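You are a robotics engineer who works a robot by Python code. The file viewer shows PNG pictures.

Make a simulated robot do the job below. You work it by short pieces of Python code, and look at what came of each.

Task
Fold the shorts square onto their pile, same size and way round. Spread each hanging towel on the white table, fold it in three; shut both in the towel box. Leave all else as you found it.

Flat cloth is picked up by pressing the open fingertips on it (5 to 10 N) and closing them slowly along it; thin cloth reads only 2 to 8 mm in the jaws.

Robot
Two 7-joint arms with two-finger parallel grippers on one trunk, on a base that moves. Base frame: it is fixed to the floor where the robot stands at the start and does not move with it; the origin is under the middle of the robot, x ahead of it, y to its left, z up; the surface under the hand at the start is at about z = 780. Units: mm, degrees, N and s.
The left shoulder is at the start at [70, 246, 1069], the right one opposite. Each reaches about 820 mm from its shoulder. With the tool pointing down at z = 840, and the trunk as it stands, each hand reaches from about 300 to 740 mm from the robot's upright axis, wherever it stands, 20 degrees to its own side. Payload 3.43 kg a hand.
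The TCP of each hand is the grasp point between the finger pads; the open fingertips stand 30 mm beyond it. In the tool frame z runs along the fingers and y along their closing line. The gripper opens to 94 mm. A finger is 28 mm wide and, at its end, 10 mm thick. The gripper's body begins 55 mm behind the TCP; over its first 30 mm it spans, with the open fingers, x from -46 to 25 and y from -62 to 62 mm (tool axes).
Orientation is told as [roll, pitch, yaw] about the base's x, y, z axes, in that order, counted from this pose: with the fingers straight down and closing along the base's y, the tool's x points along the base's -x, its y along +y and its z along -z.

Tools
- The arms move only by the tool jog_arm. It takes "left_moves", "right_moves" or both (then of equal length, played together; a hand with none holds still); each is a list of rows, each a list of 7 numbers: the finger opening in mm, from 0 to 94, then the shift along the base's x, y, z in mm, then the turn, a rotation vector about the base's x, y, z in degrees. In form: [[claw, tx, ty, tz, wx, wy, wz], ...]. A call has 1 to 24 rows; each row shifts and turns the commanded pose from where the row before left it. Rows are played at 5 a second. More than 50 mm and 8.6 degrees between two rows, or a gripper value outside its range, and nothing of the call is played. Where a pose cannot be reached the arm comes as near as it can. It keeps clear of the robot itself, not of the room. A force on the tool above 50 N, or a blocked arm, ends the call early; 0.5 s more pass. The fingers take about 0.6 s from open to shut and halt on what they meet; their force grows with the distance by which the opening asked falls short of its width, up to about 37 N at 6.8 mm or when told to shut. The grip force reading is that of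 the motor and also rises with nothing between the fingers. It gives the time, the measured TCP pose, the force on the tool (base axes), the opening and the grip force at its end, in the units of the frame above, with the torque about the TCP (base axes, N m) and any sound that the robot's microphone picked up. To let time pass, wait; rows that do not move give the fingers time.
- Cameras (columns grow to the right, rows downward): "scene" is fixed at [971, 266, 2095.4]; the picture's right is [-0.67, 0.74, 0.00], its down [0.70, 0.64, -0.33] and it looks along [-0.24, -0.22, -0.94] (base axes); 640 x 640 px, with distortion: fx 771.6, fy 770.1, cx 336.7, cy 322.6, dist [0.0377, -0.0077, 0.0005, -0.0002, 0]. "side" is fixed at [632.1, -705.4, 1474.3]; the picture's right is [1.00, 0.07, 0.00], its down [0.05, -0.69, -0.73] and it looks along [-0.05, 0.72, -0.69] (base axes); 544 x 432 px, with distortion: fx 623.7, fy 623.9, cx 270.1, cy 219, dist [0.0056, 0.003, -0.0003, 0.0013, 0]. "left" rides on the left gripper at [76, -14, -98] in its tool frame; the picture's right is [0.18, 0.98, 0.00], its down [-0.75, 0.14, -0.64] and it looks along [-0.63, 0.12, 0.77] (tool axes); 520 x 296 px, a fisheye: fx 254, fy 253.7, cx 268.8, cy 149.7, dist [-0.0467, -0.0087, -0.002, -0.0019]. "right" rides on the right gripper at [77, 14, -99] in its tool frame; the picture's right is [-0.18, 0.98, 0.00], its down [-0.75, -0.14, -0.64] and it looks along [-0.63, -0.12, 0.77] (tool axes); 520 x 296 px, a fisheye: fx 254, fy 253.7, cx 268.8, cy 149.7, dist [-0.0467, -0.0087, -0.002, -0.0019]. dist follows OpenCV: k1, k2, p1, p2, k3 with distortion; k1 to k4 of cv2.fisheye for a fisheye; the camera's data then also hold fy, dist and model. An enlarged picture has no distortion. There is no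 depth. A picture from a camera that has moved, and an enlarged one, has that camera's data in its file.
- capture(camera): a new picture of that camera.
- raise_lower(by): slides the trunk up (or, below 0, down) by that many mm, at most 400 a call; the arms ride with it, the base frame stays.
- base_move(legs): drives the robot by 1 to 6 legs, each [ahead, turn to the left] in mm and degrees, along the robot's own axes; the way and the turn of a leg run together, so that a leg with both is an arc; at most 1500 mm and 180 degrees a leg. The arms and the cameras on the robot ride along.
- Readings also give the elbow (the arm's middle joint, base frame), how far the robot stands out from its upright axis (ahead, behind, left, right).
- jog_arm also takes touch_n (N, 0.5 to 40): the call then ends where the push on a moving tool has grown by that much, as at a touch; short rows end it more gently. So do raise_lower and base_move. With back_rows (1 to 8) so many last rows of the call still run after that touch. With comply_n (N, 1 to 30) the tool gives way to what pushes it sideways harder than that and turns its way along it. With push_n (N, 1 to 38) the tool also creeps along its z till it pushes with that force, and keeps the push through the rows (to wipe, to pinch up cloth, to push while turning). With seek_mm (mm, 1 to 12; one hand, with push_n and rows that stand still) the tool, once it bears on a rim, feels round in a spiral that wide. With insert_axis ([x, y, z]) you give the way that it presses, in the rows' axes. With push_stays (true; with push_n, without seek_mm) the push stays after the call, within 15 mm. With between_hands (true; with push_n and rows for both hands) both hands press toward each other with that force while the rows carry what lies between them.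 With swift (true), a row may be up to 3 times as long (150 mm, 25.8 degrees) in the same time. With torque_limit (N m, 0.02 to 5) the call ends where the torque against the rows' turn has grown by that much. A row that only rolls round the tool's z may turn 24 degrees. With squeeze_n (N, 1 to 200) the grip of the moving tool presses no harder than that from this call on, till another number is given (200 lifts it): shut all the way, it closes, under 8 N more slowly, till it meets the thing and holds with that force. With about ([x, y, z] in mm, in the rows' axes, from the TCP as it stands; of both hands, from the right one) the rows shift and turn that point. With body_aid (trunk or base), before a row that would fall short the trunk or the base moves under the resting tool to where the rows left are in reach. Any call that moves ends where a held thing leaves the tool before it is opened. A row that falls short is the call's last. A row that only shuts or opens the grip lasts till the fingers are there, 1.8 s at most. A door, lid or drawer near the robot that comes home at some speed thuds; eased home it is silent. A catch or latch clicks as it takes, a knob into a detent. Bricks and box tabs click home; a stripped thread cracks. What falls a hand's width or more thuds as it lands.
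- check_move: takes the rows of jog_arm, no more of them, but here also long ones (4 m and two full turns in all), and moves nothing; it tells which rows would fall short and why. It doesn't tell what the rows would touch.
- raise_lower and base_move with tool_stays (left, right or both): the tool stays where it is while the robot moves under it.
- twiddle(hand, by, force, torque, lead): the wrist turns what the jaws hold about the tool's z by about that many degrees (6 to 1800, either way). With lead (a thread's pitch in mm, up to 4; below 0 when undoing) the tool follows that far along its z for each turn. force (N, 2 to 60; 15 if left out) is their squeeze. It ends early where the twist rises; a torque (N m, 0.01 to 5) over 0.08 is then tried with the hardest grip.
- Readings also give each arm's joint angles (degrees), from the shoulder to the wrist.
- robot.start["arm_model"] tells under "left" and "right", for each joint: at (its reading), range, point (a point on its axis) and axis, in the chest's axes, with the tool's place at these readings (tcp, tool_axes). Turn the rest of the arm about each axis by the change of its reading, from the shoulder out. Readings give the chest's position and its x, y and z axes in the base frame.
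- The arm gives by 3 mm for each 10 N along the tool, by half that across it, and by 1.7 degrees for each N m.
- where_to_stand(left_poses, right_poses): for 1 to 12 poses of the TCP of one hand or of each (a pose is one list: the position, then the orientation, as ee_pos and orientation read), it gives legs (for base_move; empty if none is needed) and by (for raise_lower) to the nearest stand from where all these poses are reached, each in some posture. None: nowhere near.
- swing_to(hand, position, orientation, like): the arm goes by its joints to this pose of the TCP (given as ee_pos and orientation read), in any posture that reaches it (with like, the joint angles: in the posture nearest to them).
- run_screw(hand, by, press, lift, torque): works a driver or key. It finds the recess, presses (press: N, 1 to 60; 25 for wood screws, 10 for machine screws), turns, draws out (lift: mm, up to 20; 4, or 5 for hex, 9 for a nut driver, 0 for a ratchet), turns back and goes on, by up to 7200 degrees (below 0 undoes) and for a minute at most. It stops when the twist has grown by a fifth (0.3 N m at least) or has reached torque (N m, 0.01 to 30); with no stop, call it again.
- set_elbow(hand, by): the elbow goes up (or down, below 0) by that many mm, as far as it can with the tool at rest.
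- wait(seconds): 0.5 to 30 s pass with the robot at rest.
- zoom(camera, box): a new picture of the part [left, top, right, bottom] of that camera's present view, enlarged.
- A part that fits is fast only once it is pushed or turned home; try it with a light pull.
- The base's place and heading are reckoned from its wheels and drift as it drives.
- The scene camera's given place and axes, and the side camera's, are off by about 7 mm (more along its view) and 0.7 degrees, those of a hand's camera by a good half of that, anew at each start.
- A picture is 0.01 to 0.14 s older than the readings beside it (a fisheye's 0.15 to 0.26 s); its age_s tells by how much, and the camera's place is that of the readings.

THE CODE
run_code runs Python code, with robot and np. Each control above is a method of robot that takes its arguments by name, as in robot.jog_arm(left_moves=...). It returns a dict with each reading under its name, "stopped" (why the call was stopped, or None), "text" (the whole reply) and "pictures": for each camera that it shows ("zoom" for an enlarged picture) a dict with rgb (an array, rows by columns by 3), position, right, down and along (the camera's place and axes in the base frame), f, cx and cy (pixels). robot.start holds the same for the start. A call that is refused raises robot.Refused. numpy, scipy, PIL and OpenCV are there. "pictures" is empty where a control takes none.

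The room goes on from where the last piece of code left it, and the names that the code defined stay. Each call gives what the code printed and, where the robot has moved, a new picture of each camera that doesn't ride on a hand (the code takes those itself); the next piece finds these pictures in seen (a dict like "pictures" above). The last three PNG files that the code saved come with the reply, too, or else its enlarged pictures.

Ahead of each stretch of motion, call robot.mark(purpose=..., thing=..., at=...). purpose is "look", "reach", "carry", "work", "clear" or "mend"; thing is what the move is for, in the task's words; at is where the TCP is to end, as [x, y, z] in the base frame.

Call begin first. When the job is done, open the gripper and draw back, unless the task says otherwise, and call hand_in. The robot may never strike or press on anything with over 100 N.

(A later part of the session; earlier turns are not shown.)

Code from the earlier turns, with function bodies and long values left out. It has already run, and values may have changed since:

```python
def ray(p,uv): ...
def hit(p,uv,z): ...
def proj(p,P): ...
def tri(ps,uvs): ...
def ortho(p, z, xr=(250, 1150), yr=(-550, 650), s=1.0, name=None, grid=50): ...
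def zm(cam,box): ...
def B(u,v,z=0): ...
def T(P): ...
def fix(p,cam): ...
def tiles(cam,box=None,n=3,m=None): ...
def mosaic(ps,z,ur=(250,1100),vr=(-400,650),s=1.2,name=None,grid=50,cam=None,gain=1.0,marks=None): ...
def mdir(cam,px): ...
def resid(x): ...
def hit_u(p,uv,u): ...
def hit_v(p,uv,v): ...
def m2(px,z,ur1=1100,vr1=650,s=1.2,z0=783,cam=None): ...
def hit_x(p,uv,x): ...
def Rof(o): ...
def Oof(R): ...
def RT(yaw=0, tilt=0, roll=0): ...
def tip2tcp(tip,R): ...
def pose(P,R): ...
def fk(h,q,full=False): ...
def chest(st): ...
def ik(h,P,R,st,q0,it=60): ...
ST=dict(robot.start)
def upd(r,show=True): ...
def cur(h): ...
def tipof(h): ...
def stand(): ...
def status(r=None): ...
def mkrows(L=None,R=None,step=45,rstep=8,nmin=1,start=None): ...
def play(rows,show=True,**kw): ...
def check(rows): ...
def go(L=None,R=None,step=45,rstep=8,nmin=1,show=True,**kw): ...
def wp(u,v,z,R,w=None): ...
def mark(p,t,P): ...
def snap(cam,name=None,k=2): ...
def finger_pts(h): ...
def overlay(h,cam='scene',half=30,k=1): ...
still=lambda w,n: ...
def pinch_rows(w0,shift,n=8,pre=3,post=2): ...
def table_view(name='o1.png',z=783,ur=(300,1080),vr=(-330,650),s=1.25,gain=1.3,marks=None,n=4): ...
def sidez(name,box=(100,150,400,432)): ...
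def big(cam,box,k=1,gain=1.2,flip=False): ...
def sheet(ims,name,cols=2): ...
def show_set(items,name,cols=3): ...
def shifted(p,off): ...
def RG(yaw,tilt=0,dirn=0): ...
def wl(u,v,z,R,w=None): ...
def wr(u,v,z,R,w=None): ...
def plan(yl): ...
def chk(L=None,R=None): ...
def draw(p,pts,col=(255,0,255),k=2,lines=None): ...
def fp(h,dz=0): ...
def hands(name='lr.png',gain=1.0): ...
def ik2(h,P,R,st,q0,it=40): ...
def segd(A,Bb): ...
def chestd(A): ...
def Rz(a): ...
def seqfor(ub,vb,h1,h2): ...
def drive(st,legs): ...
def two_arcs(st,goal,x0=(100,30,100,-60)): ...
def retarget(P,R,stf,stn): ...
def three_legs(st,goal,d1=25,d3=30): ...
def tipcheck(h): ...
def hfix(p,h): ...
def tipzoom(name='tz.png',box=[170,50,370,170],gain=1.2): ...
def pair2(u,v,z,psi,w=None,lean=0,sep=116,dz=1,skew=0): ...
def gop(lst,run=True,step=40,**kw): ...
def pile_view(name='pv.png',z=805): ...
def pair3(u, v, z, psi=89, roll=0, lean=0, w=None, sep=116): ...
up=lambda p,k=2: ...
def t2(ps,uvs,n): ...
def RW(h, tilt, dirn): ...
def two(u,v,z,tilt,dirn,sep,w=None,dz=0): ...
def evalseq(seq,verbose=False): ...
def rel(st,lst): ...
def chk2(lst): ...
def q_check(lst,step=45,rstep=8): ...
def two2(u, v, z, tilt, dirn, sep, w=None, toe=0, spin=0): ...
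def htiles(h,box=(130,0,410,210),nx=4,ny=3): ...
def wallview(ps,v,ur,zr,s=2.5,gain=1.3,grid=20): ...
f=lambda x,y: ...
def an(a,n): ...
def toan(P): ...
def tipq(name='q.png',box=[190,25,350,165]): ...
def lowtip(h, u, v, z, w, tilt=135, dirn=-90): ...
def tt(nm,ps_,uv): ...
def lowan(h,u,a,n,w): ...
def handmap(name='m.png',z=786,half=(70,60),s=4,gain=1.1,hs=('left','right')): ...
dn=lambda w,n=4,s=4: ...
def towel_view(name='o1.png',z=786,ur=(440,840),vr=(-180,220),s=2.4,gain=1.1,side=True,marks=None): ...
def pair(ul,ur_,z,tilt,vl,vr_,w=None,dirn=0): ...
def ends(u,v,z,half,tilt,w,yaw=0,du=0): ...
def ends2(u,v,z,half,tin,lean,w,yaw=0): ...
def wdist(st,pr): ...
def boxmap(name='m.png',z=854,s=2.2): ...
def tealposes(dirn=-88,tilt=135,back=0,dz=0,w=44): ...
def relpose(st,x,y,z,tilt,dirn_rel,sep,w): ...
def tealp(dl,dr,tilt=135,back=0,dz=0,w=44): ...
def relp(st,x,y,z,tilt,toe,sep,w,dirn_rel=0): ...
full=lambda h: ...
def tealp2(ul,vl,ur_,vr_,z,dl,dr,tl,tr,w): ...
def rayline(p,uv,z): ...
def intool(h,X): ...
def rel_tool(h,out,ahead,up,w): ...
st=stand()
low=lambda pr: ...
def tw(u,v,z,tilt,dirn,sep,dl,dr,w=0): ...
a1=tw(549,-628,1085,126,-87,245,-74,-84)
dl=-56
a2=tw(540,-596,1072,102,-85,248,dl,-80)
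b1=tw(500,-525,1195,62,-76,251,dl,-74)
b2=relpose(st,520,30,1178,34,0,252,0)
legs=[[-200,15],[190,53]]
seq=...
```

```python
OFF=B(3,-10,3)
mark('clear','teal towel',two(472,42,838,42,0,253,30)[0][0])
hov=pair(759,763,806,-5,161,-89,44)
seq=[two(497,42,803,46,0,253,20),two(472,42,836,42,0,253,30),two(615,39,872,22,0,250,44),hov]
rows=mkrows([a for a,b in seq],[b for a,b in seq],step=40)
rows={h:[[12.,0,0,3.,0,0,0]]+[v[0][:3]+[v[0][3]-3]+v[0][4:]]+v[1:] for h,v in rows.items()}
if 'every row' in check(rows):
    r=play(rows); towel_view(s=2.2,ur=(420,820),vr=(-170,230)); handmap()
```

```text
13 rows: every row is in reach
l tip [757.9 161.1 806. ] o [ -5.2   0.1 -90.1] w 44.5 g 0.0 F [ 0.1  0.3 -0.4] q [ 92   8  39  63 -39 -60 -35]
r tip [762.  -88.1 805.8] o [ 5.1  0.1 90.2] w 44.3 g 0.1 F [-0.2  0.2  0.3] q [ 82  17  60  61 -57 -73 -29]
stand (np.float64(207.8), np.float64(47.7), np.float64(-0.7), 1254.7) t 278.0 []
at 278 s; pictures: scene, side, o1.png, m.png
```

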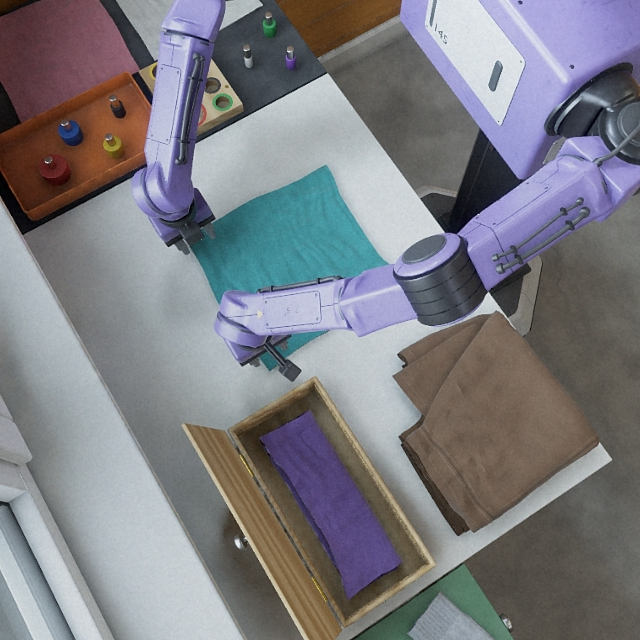

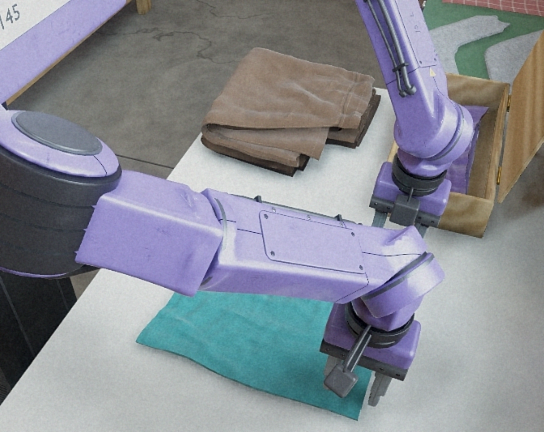

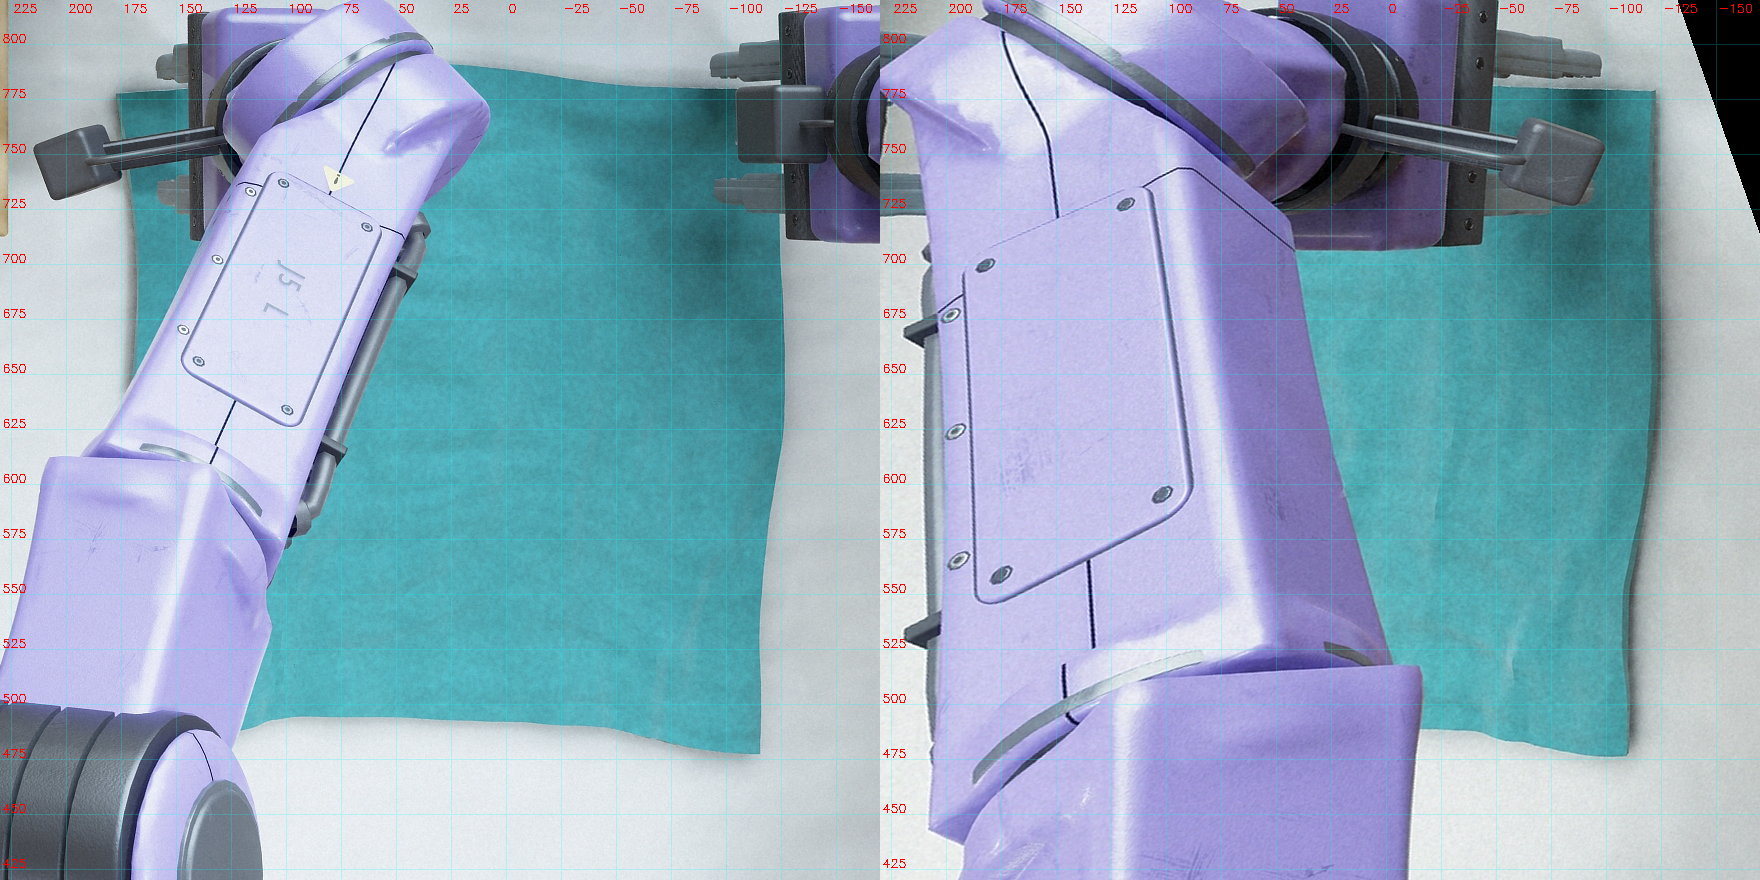

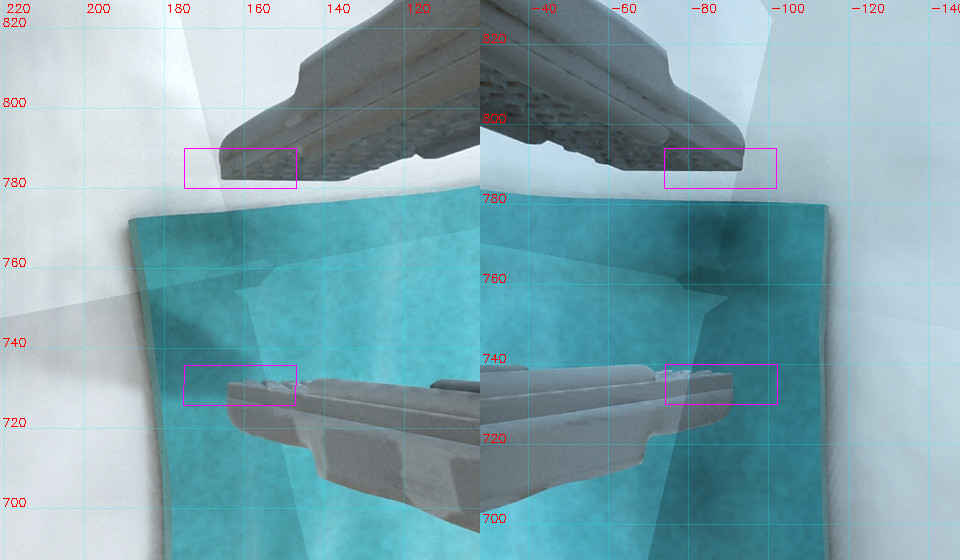

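```python
g=pair(760,765,792,-5,161,-88,44)
mark('reach','far edge of teal towel',g[0][0])
r=gop([g],step=20,show=False)
r=play({'left':dn(44),'right':dn(44)},touch_n=4)
pr_=pinch_rows(44,B(-20,0,0),n=7,pre=2,post=2)
r=play({'left':pr_,'right':pr_},push_n=7)
tipq('q2.png',box=[170,25,370,185])
if min(ST['left_width'],ST['right_width'])>4:
    seq=[pair(721,725,816,4,161,-88,0),pair(682,686,838,20,161,-88,0),pair(644,647,823,33,161,-88,0),pair(626,628,803,40,161,-88,0)]
    mark('work','fold far third of teal towel',seq[-1][0][0])
    r=gop(seq,step=22)
    towel_view(s=2.2,ur=(420,820),vr=(-170,230)); tipq(box=[150,0,390,200])
```

```text
1 rows: every row is in reach
STOPPED: stopped in row 4 (right hand): the force on the tool changed by as much as was asked; the commanded pose now lies on the row's line, as far along as the tool got
l tip [760.9 161.1 782.9] o [ -4.9   0.2 -90. ] w 44.5 g 0.1 F [0.6 0.5 0.8] q [ 88   7  38  58 -38 -59 -37]
r tip [765.8 -88.9 782.9] o [ 4.8  0.1 90.2] w 44.3 g 0.5 F [-0.3 -0.2  1.3] q [ 79  14  60  56 -57 -71 -32]
stand (np.float64(207.6), np.float64(47.1), np.float64(-0.7), 1254.5) t 280.2 []
l tip [741.6 160.2 784.3] o [ -4.5  -0.2 -90. ] w 7.4 g 12.8 F [3.1 0.9 7.7] q [ 91   8  36  66 -41 -54 -34]
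r tip [745.5 -87.2 783.5] o [ 4.2  0.  90.2] w 8.0 g 12.4 F [2.  0.3 6.7] q [ 81  17  57  64 -60 -67 -28]
stand (np.float64(206.8), np.float64(47.1), np.float64(-0.7), 1254.7) t 282.6 []
10 rows: every row is in reach
l tip [624.7 161.8 799.8] o [ 39.5   0.2 -89.9] w 5.7 g 5.6 F [-1.6  1.6  2. ] q [ 100   -1   22  118 -137  -73   90]
r tip [627.6 -88.6 800.6] o [-39.5  -0.3  89.8] w 5.9 g 5.5 F [ 0.3 -2.1  2.5] q [  83   30   41  118 -146  -81   61]
stand (np.float64(207.9), np.float64(47.2), np.float64(-0.7), 1254.7) t 285.4 []
at 285 s; pictures: scene, side, q2.png, o1.png, q.png
```

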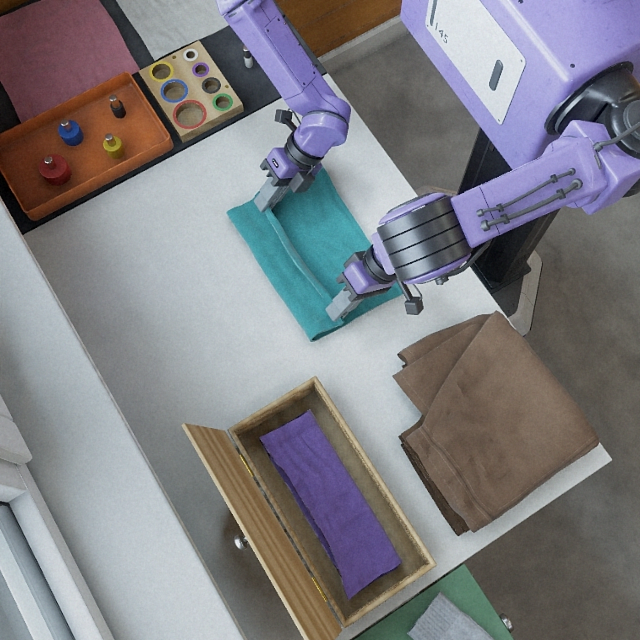

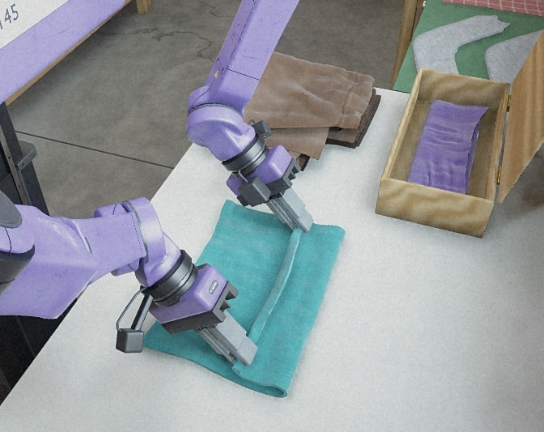

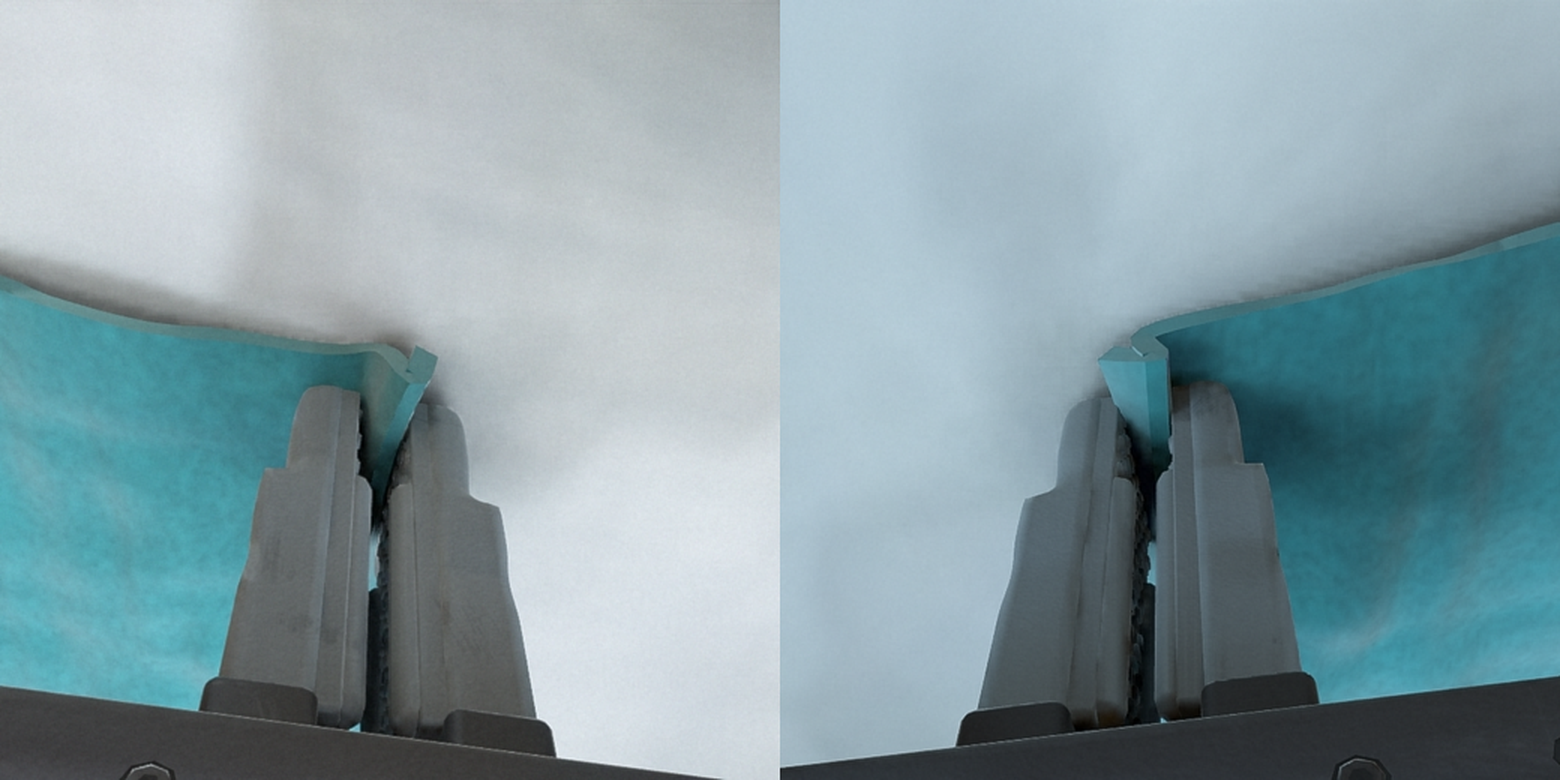

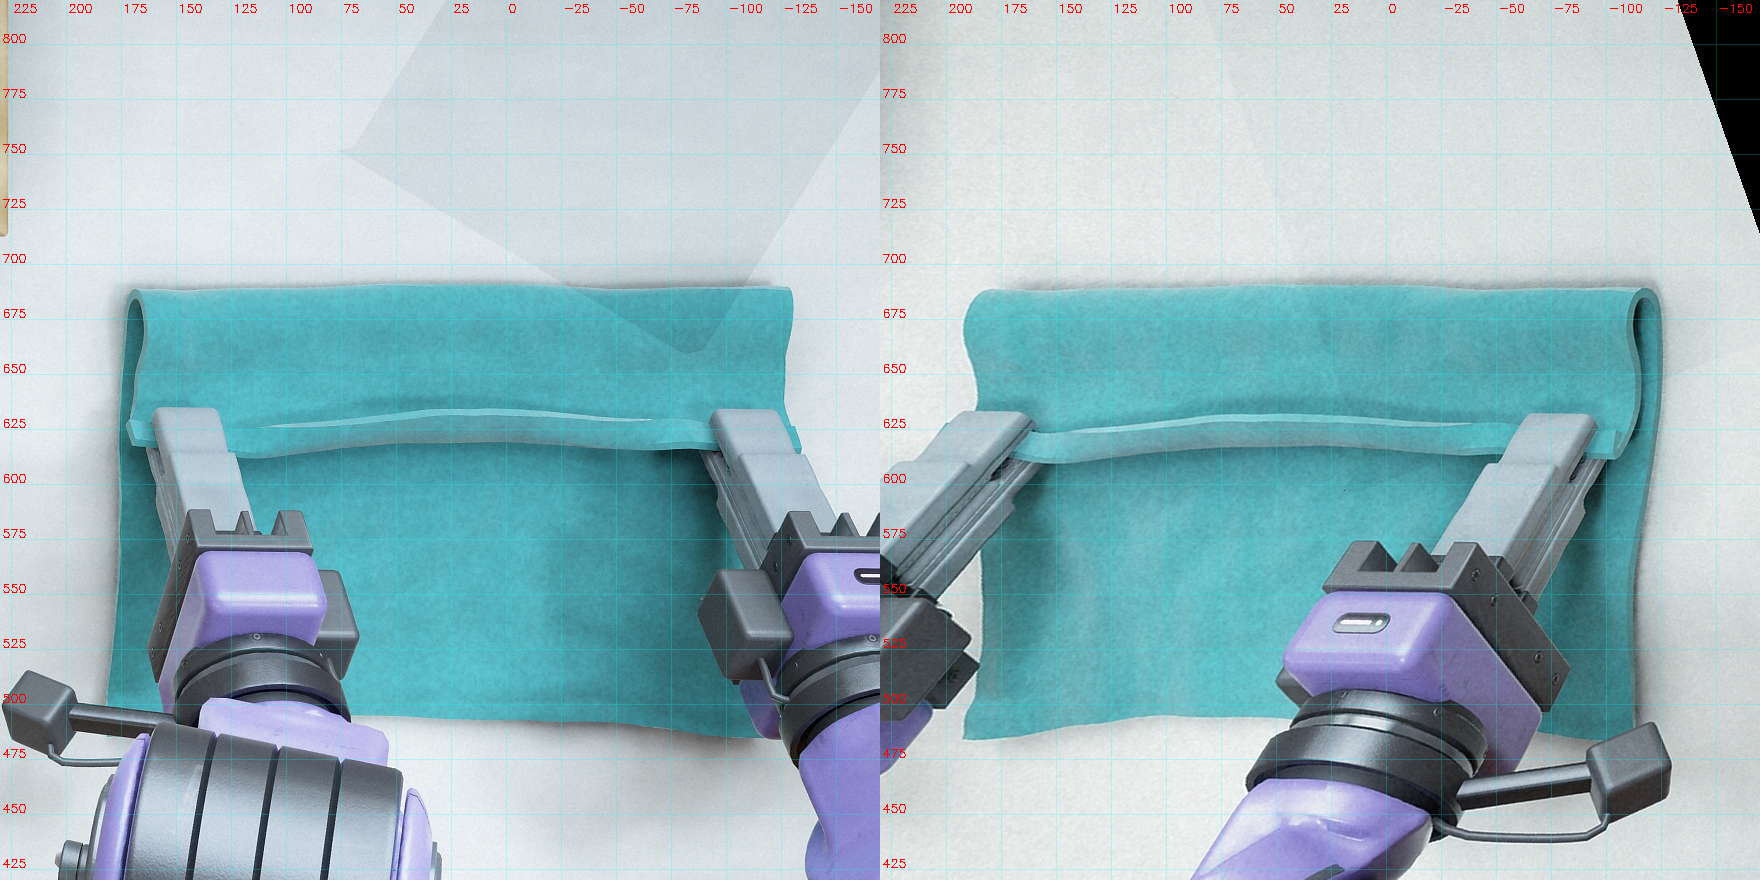

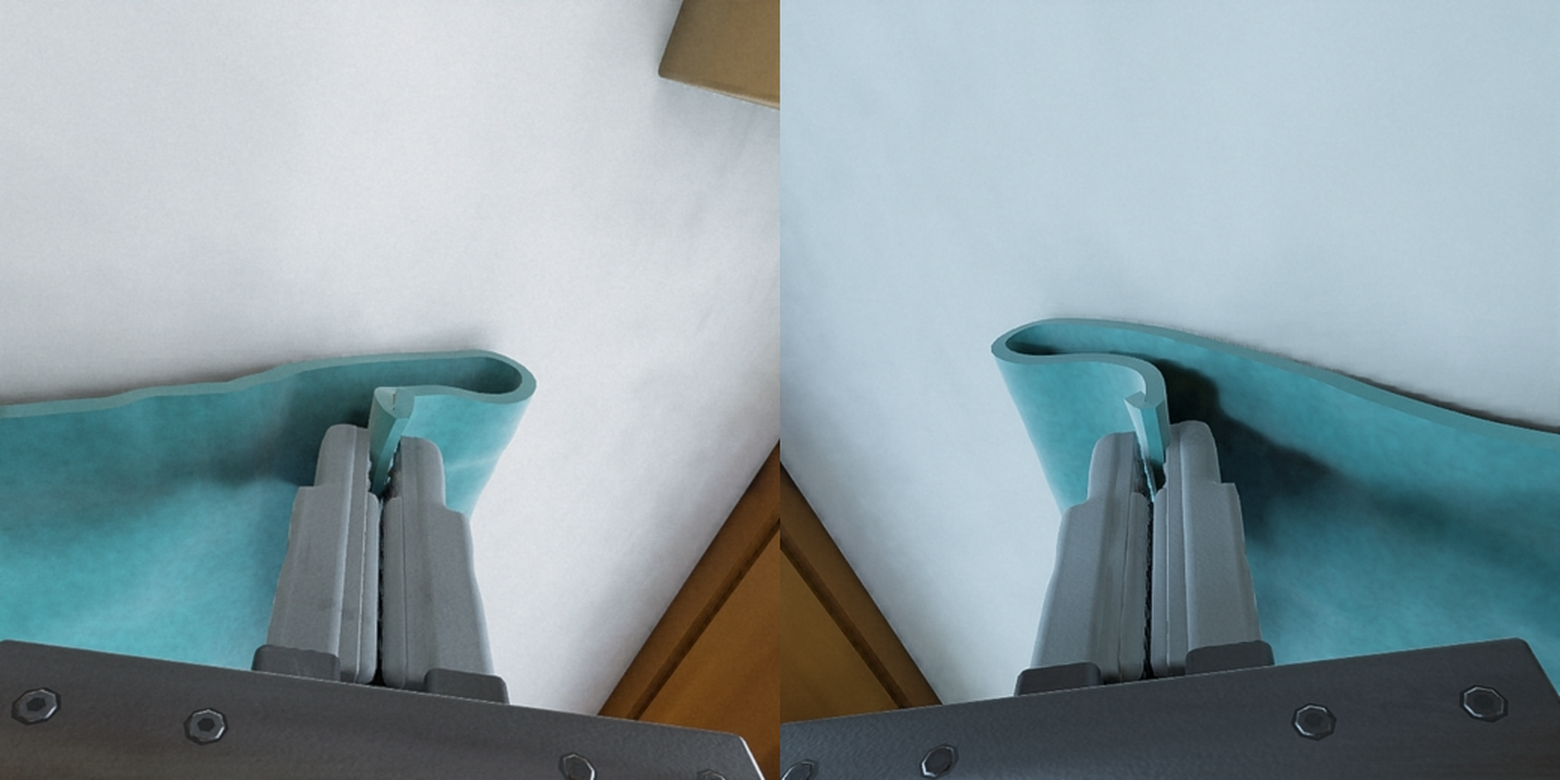

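```python
seq=[pair(622,624,803,28,161,-88,22),pair(616,618,801,5,161,-88,46)]
mark('clear','far hem of teal towel',seq[-1][0][0])
r=gop(seq,step=22)
towel_view(s=2.2,ur=(420,820),vr=(-170,230)); tipq(box=[150,0,390,200])
```

```text
5 rows: every row is in reach
l tip [616.8 161.4 800.3] o [  5.1  -0.1 -89.9] w 45.8 g 0.1 F [-0.2  0.7  0.6] q [114  -9  15 108 -83 -14  14]
r tip [618.  -88.3 800.8] o [-5.  -0.1 90. ] w 46.0 g 0.0 F [ 0.2 -0.3  0. ] q [ 96  26  41 108 -94 -51  12]
stand (np.float64(207.9), np.float64(47.0), np.float64(-0.7), 1254.6) t 287.9 []
at 288 s; pictures: scene, side, o1.png, q.png
```

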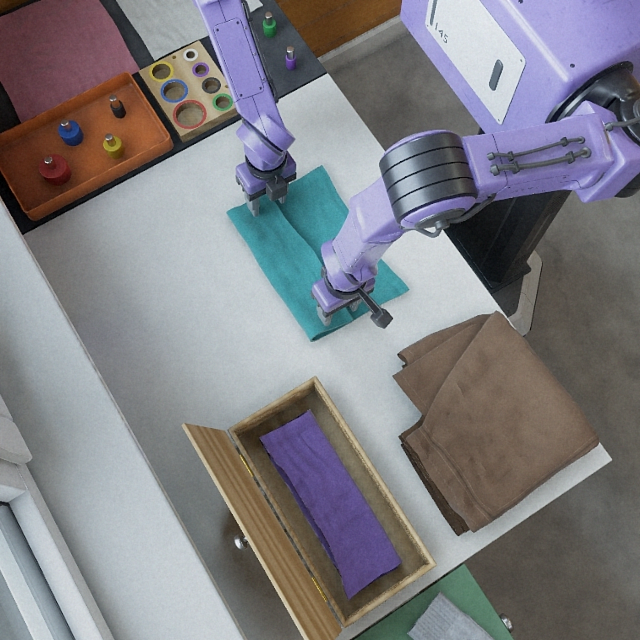

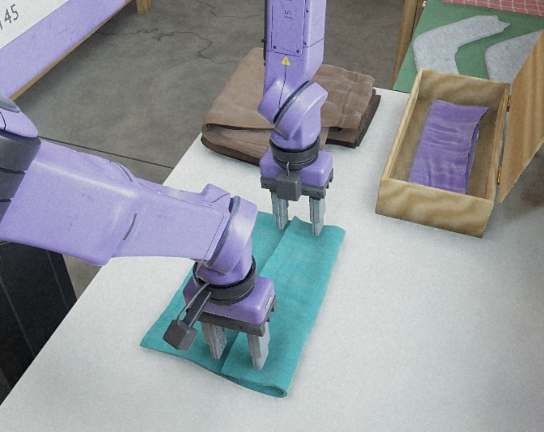

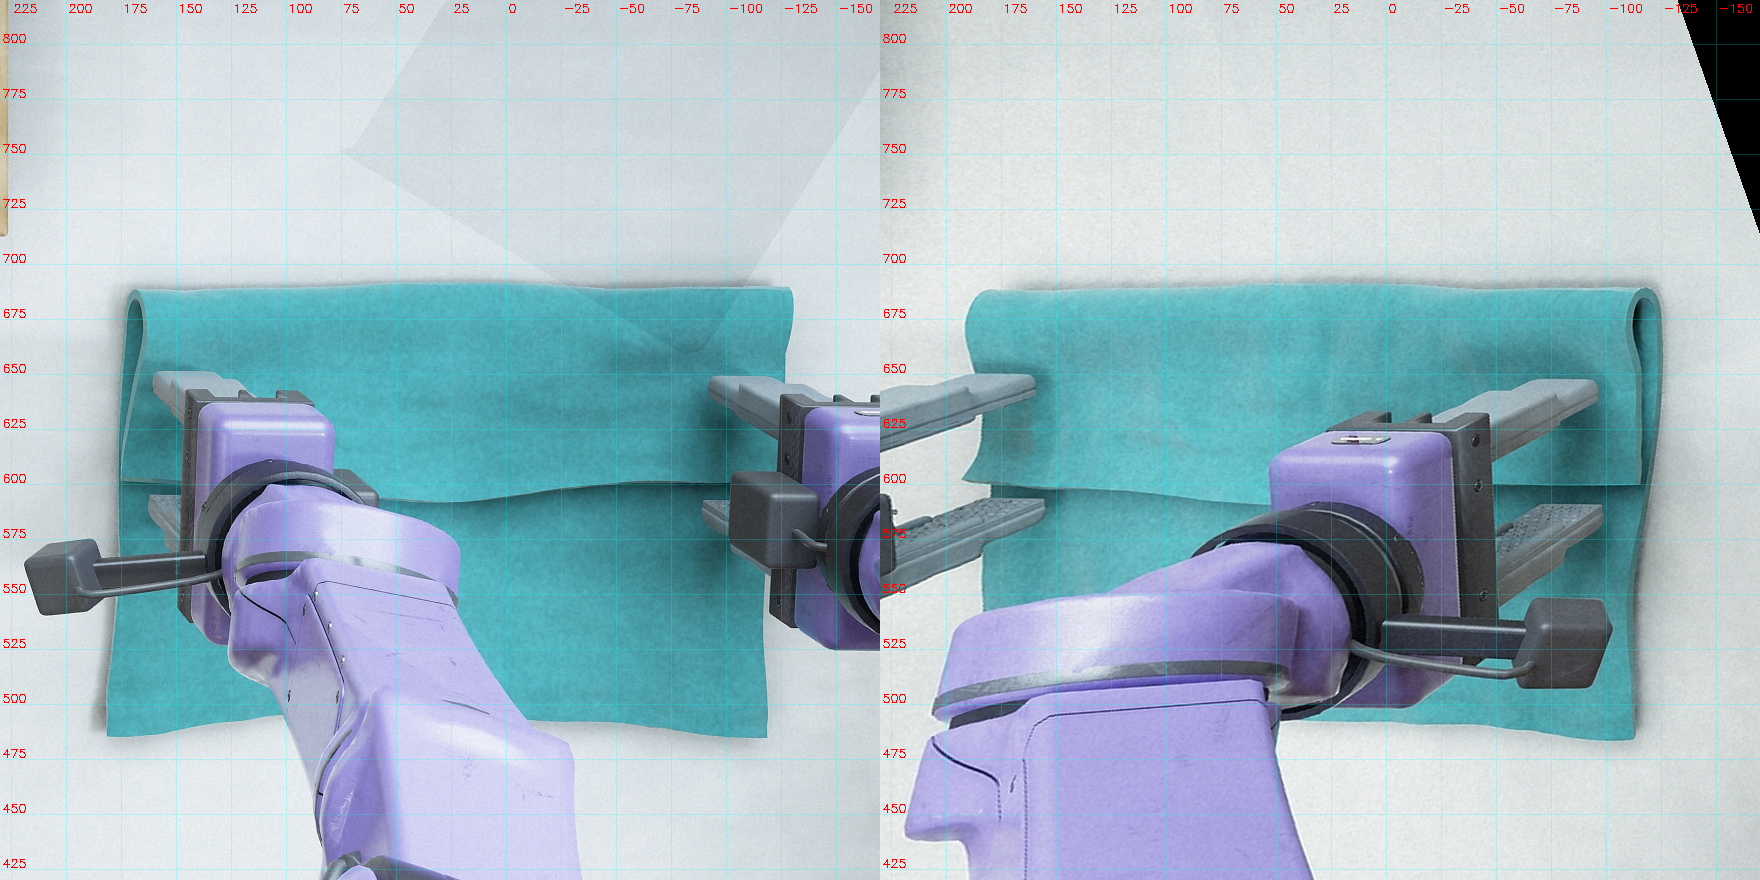

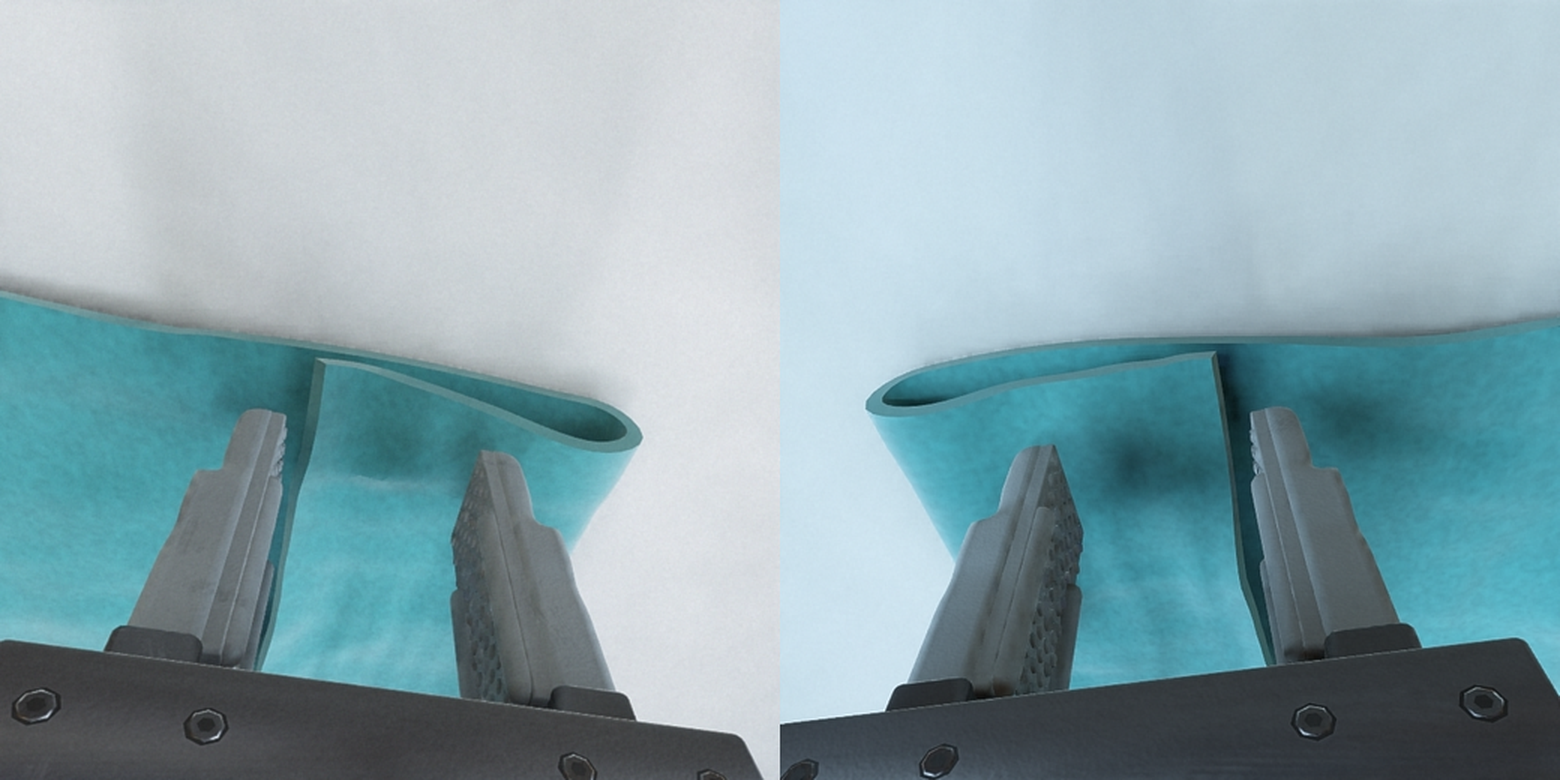

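```python
seq=[pair(590,592,807,5,162,-87,44),pair(518,521,808,5,165,-83,44),pair(496,499,792,5,165,-83,44)]
mark('reach','near edge of teal towel',seq[-1][0][0])
r=gop(seq,step=35,show=False)
r=play({'left':dn(44),'right':dn(44)},touch_n=4)
tipq(box=[170,25,370,185])
```

```text
5 rows: every row is in reach
STOPPED: stopped in row 4 (left hand): the force on the tool changed by as much as was asked; the commanded pose now lies on the row's line, as far along as the tool got
l tip [495.9 165.6 783.1] o [  5.    0.  -89.9] w 45.8 g 0.1 F [0.3 0.9 1. ] q [ 105    2   24  125 -123  -39   61]
r tip [499.3 -82.8 782.7] o [-4.9  0.  90. ] w 42.8 g 0.1 F [-0.1 -0.2  1.5] q [  92   26   37  124 -115  -58   40]
stand (np.float64(207.6), np.float64(47.0), np.float64(-0.7), 1252.8) t 290.9 []
at 291 s; pictures: scene, side, q.png
```

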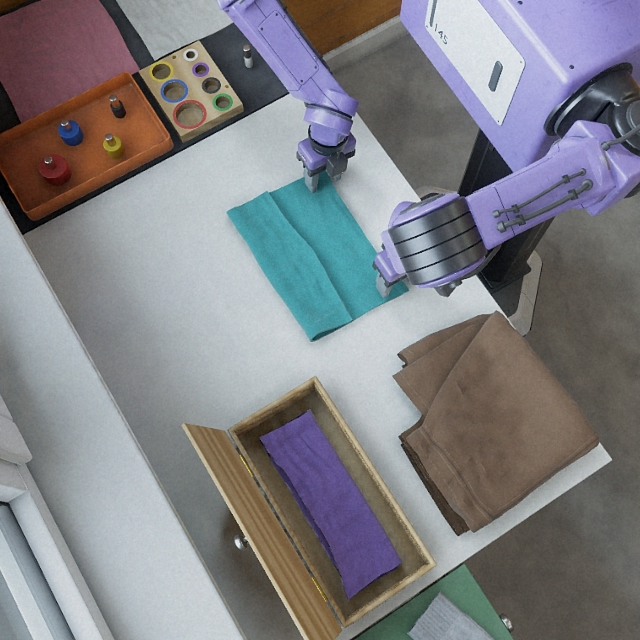

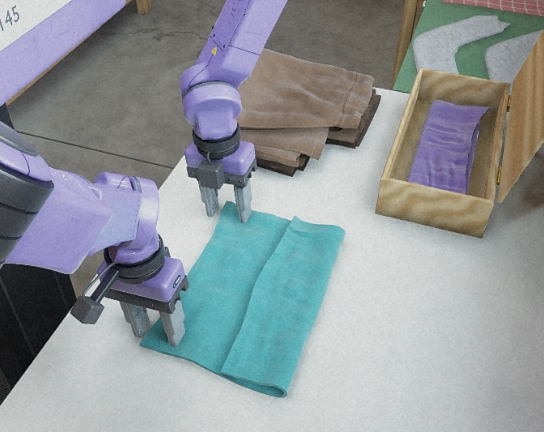

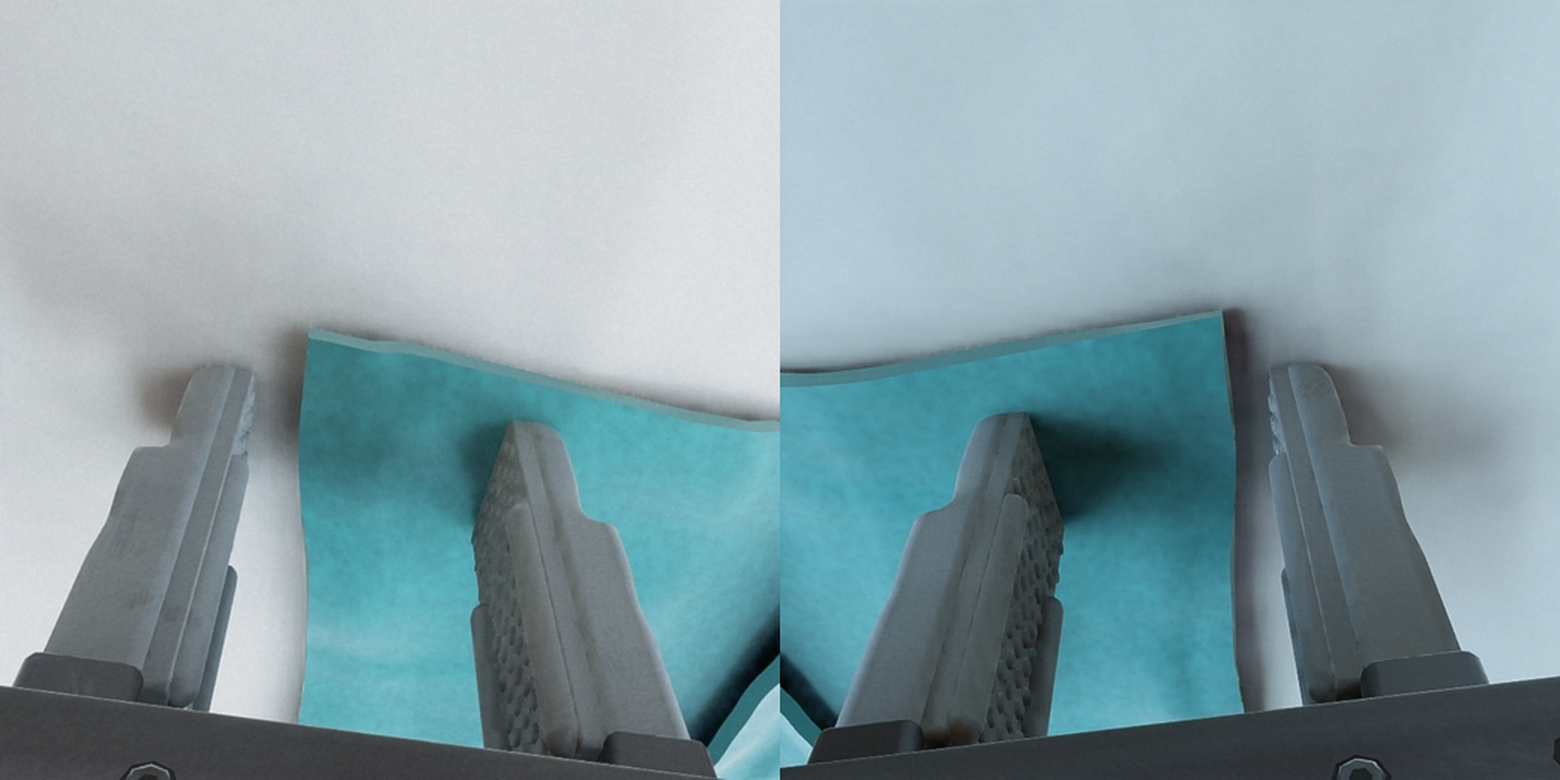

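```python
mark('reach','near edge of teal towel',cur('left')[0]+B(20,0,0))
pr_=pinch_rows(44,B(20,0,0),n=7,pre=2,post=2)
r=play({'left':pr_,'right':pr_},push_n=7)
if min(ST['left_width'],ST['right_width'])>4:
    seq=[pair(536,539,818,-3,164,-84,0),pair(584,587,848,-14,162,-86,0),pair(629,632,831,-26,160,-88,0),pair(649,652,809,-32,160,-88,0)]
    mark('work','fold near third of teal towel',seq[-1][0][0])
    r=gop(seq,step=24)
    towel_view(s=2.2,ur=(420,820),vr=(-170,230),z=792)
tipq(box=[150,0,390,200])
```

```text
l tip [514.2 164.9 783.8] o [  5.1  -0.1 -89.9] w 7.4 g 15.1 F [-2.4  0.6  6.4] q [ 106    2   23  123 -121  -35   57]
r tip [517.3 -82.6 783.2] o [-5.2  0.1 89.9] w 6.7 g 11.8 F [-1.9 -0.6  6.4] q [  93   25   37  122 -113  -56   37]
stand (np.float64(206.1), np.float64(47.0), np.float64(-0.7), 1253.1) t 293.3 []
10 rows: every row is in reach
l tip [651.  160.3 806.5] o [-32.    0.1 -90.1] w 4.4 g 37.5 F [ 1.1 -0.1 -0.9] q [ 88   8  40  61 -15 -85 -34]
r tip [653.7 -88.  806.8] o [32.2 -0.1 90. ] w 6.5 g 10.6 F [-1.   1.   0.7] q [ 82  13  51  60 -25 -92 -30]
stand (np.float64(207.6), np.float64(47.1), np.float64(-0.7), 1253.2) t 296.0 []
at 296 s; pictures: scene, side, o1.png, q.png
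```

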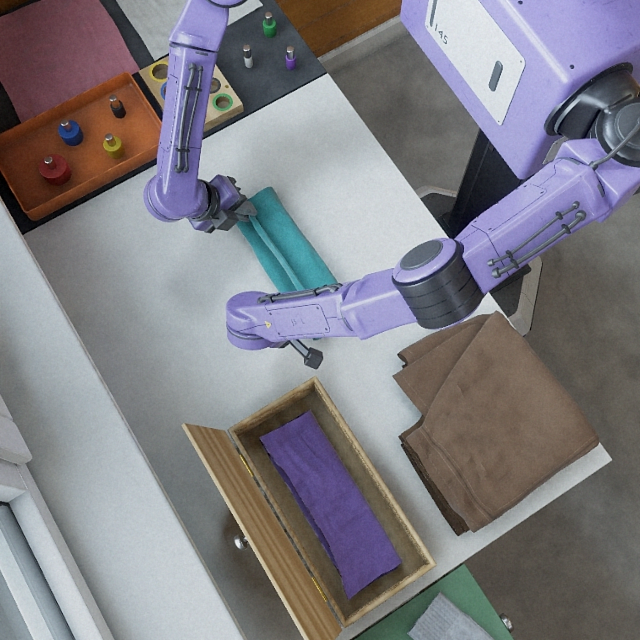

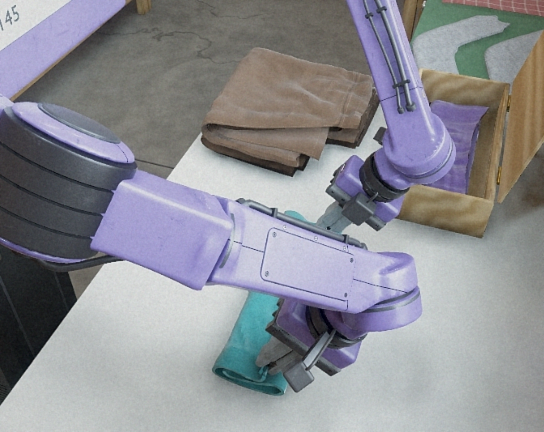

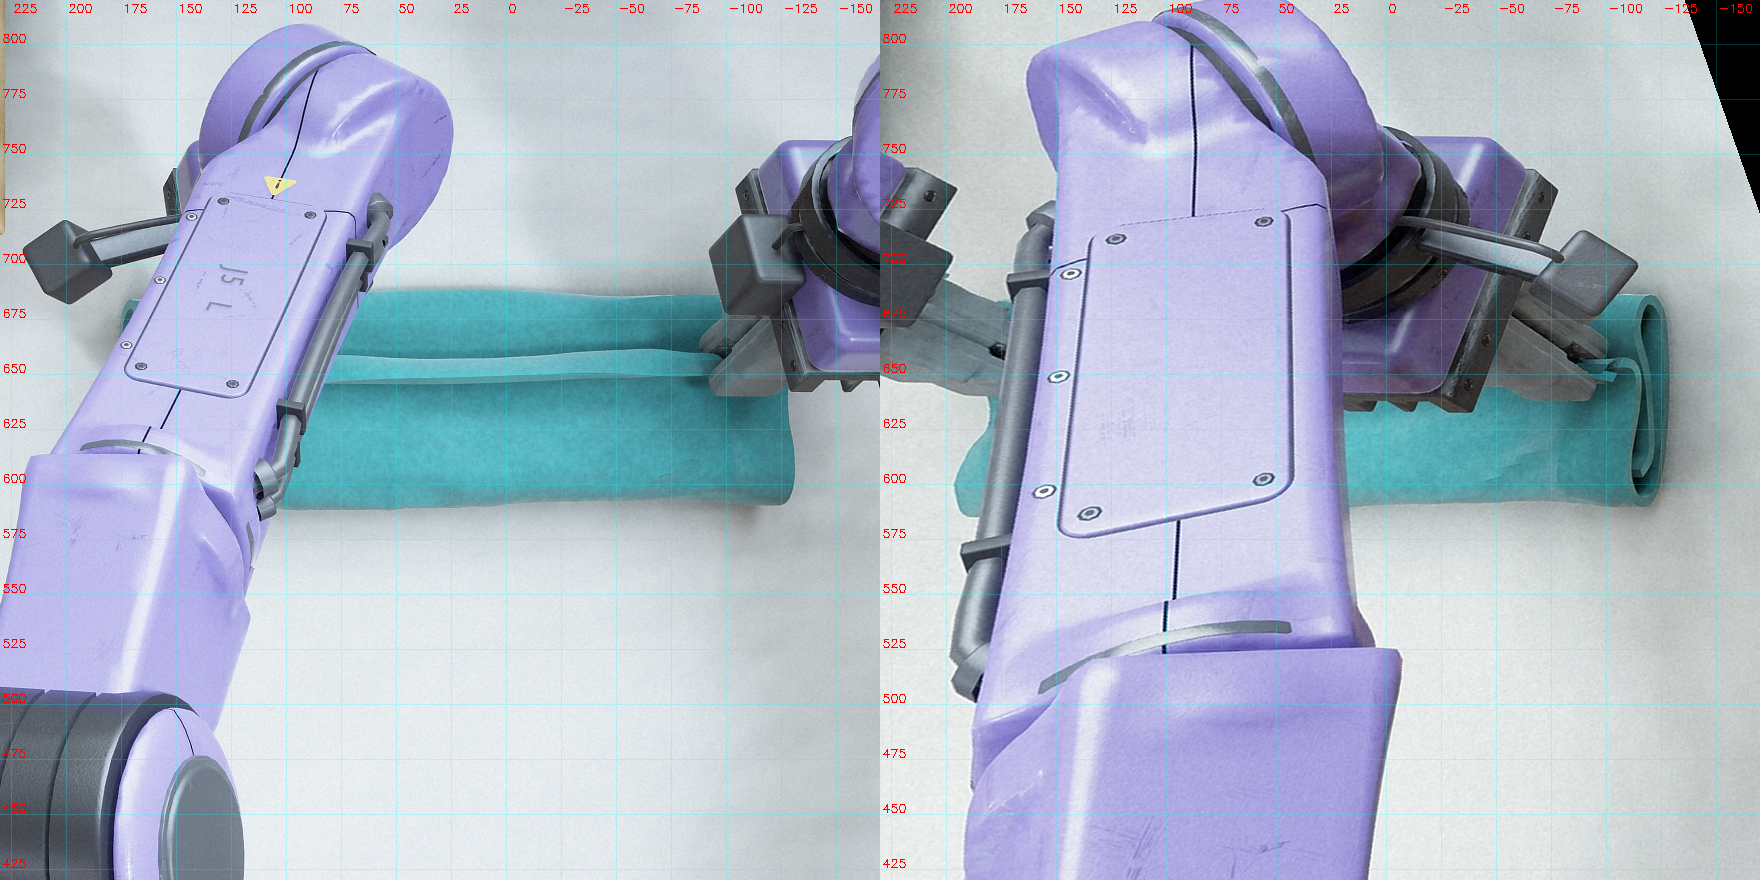

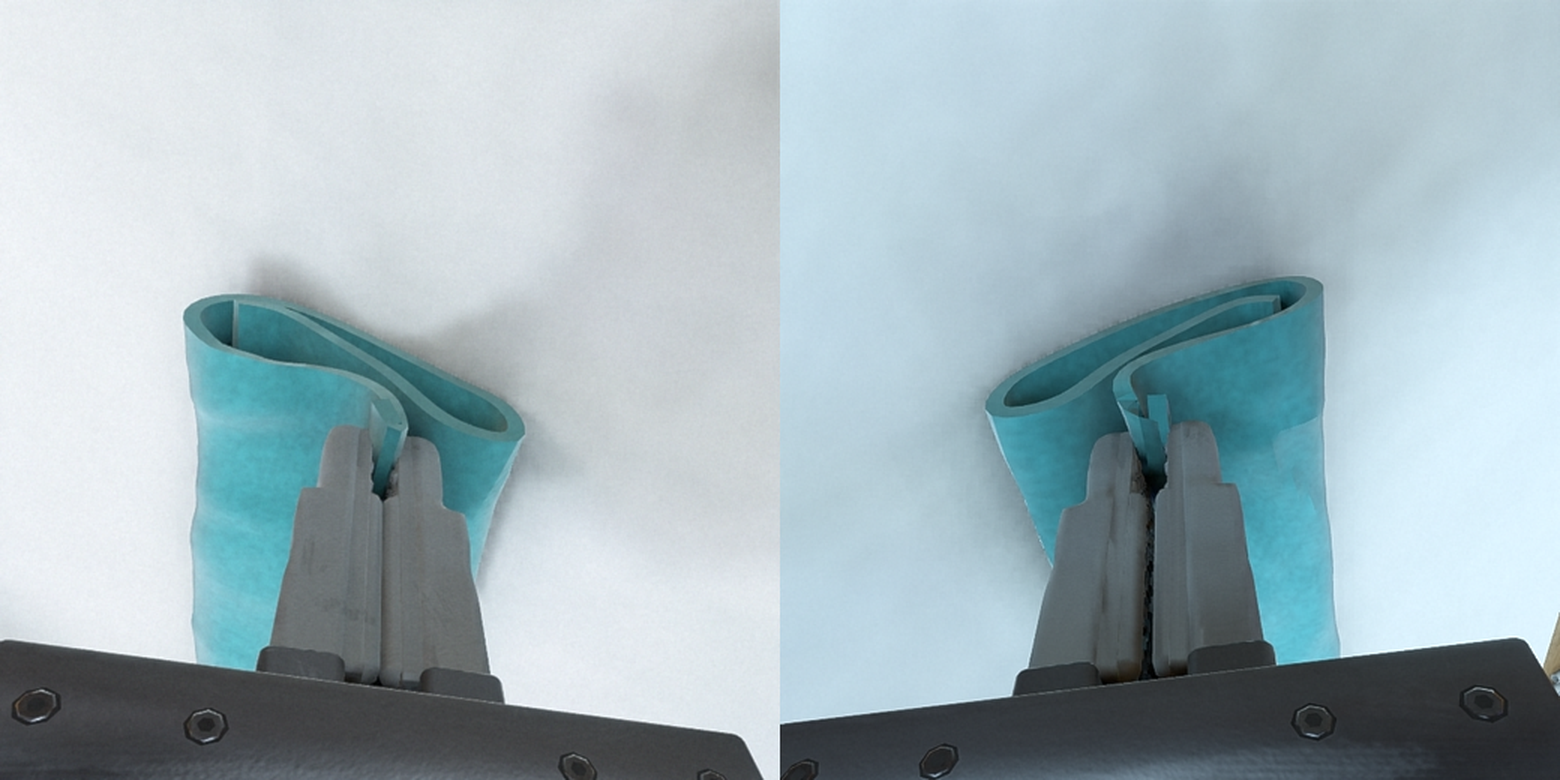

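```python
seq=[pair(656,659,809,-22,160,-88,24),pair(668,671,810,-6,160,-88,48),(wp(677,162,836,RG(-72,0,0),52),wp(680,-90,836,RG(72,0,0),52))]
hov=ends(635,35.5,835,133,9,52,du=-2)
mark('clear','teal towel',hov[0][0])
rows=mkrows([a for a,b in seq],[b for a,b in seq],step=25)
rows2=mkrows([hov[0]],[hov[1]],step=25,start={'left':seq[-1][0][:2],'right':seq[-1][1][:2]})
for h in rows: rows[h]+=[[52.]+x[1:] for x in rows2[h]]
if 'every row' in check(rows):
    r=play(rows); towel_view(s=2.2,z=795,ur=(420,820),vr=(-170,230)); handmap(z=792,half=(80,70),s=3.5); sidez('sd0.png',box=(190,190,390,410))
```

```text
17 rows: every row is in reach
l tip [634.2 169.4 835.4] o [-9.1 -0.4 -0.3] w 52.4 g 0.1 F [0.2 0.4 0.3] q [118   2  15 108 -22 -12  34]
r tip [637.8 -97.9 835.1] o [8.9 0.  0. ] w 52.4 g 0.0 F [1.1 0.2 0.3] q [112  20  26 107 -63 -28  67]
stand (np.float64(207.9), np.float64(47.0), np.float64(-0.7), 1253.3) t 300.1 []
at 300 s; pictures: scene, side, o1.png, m.png, sd0.png
```

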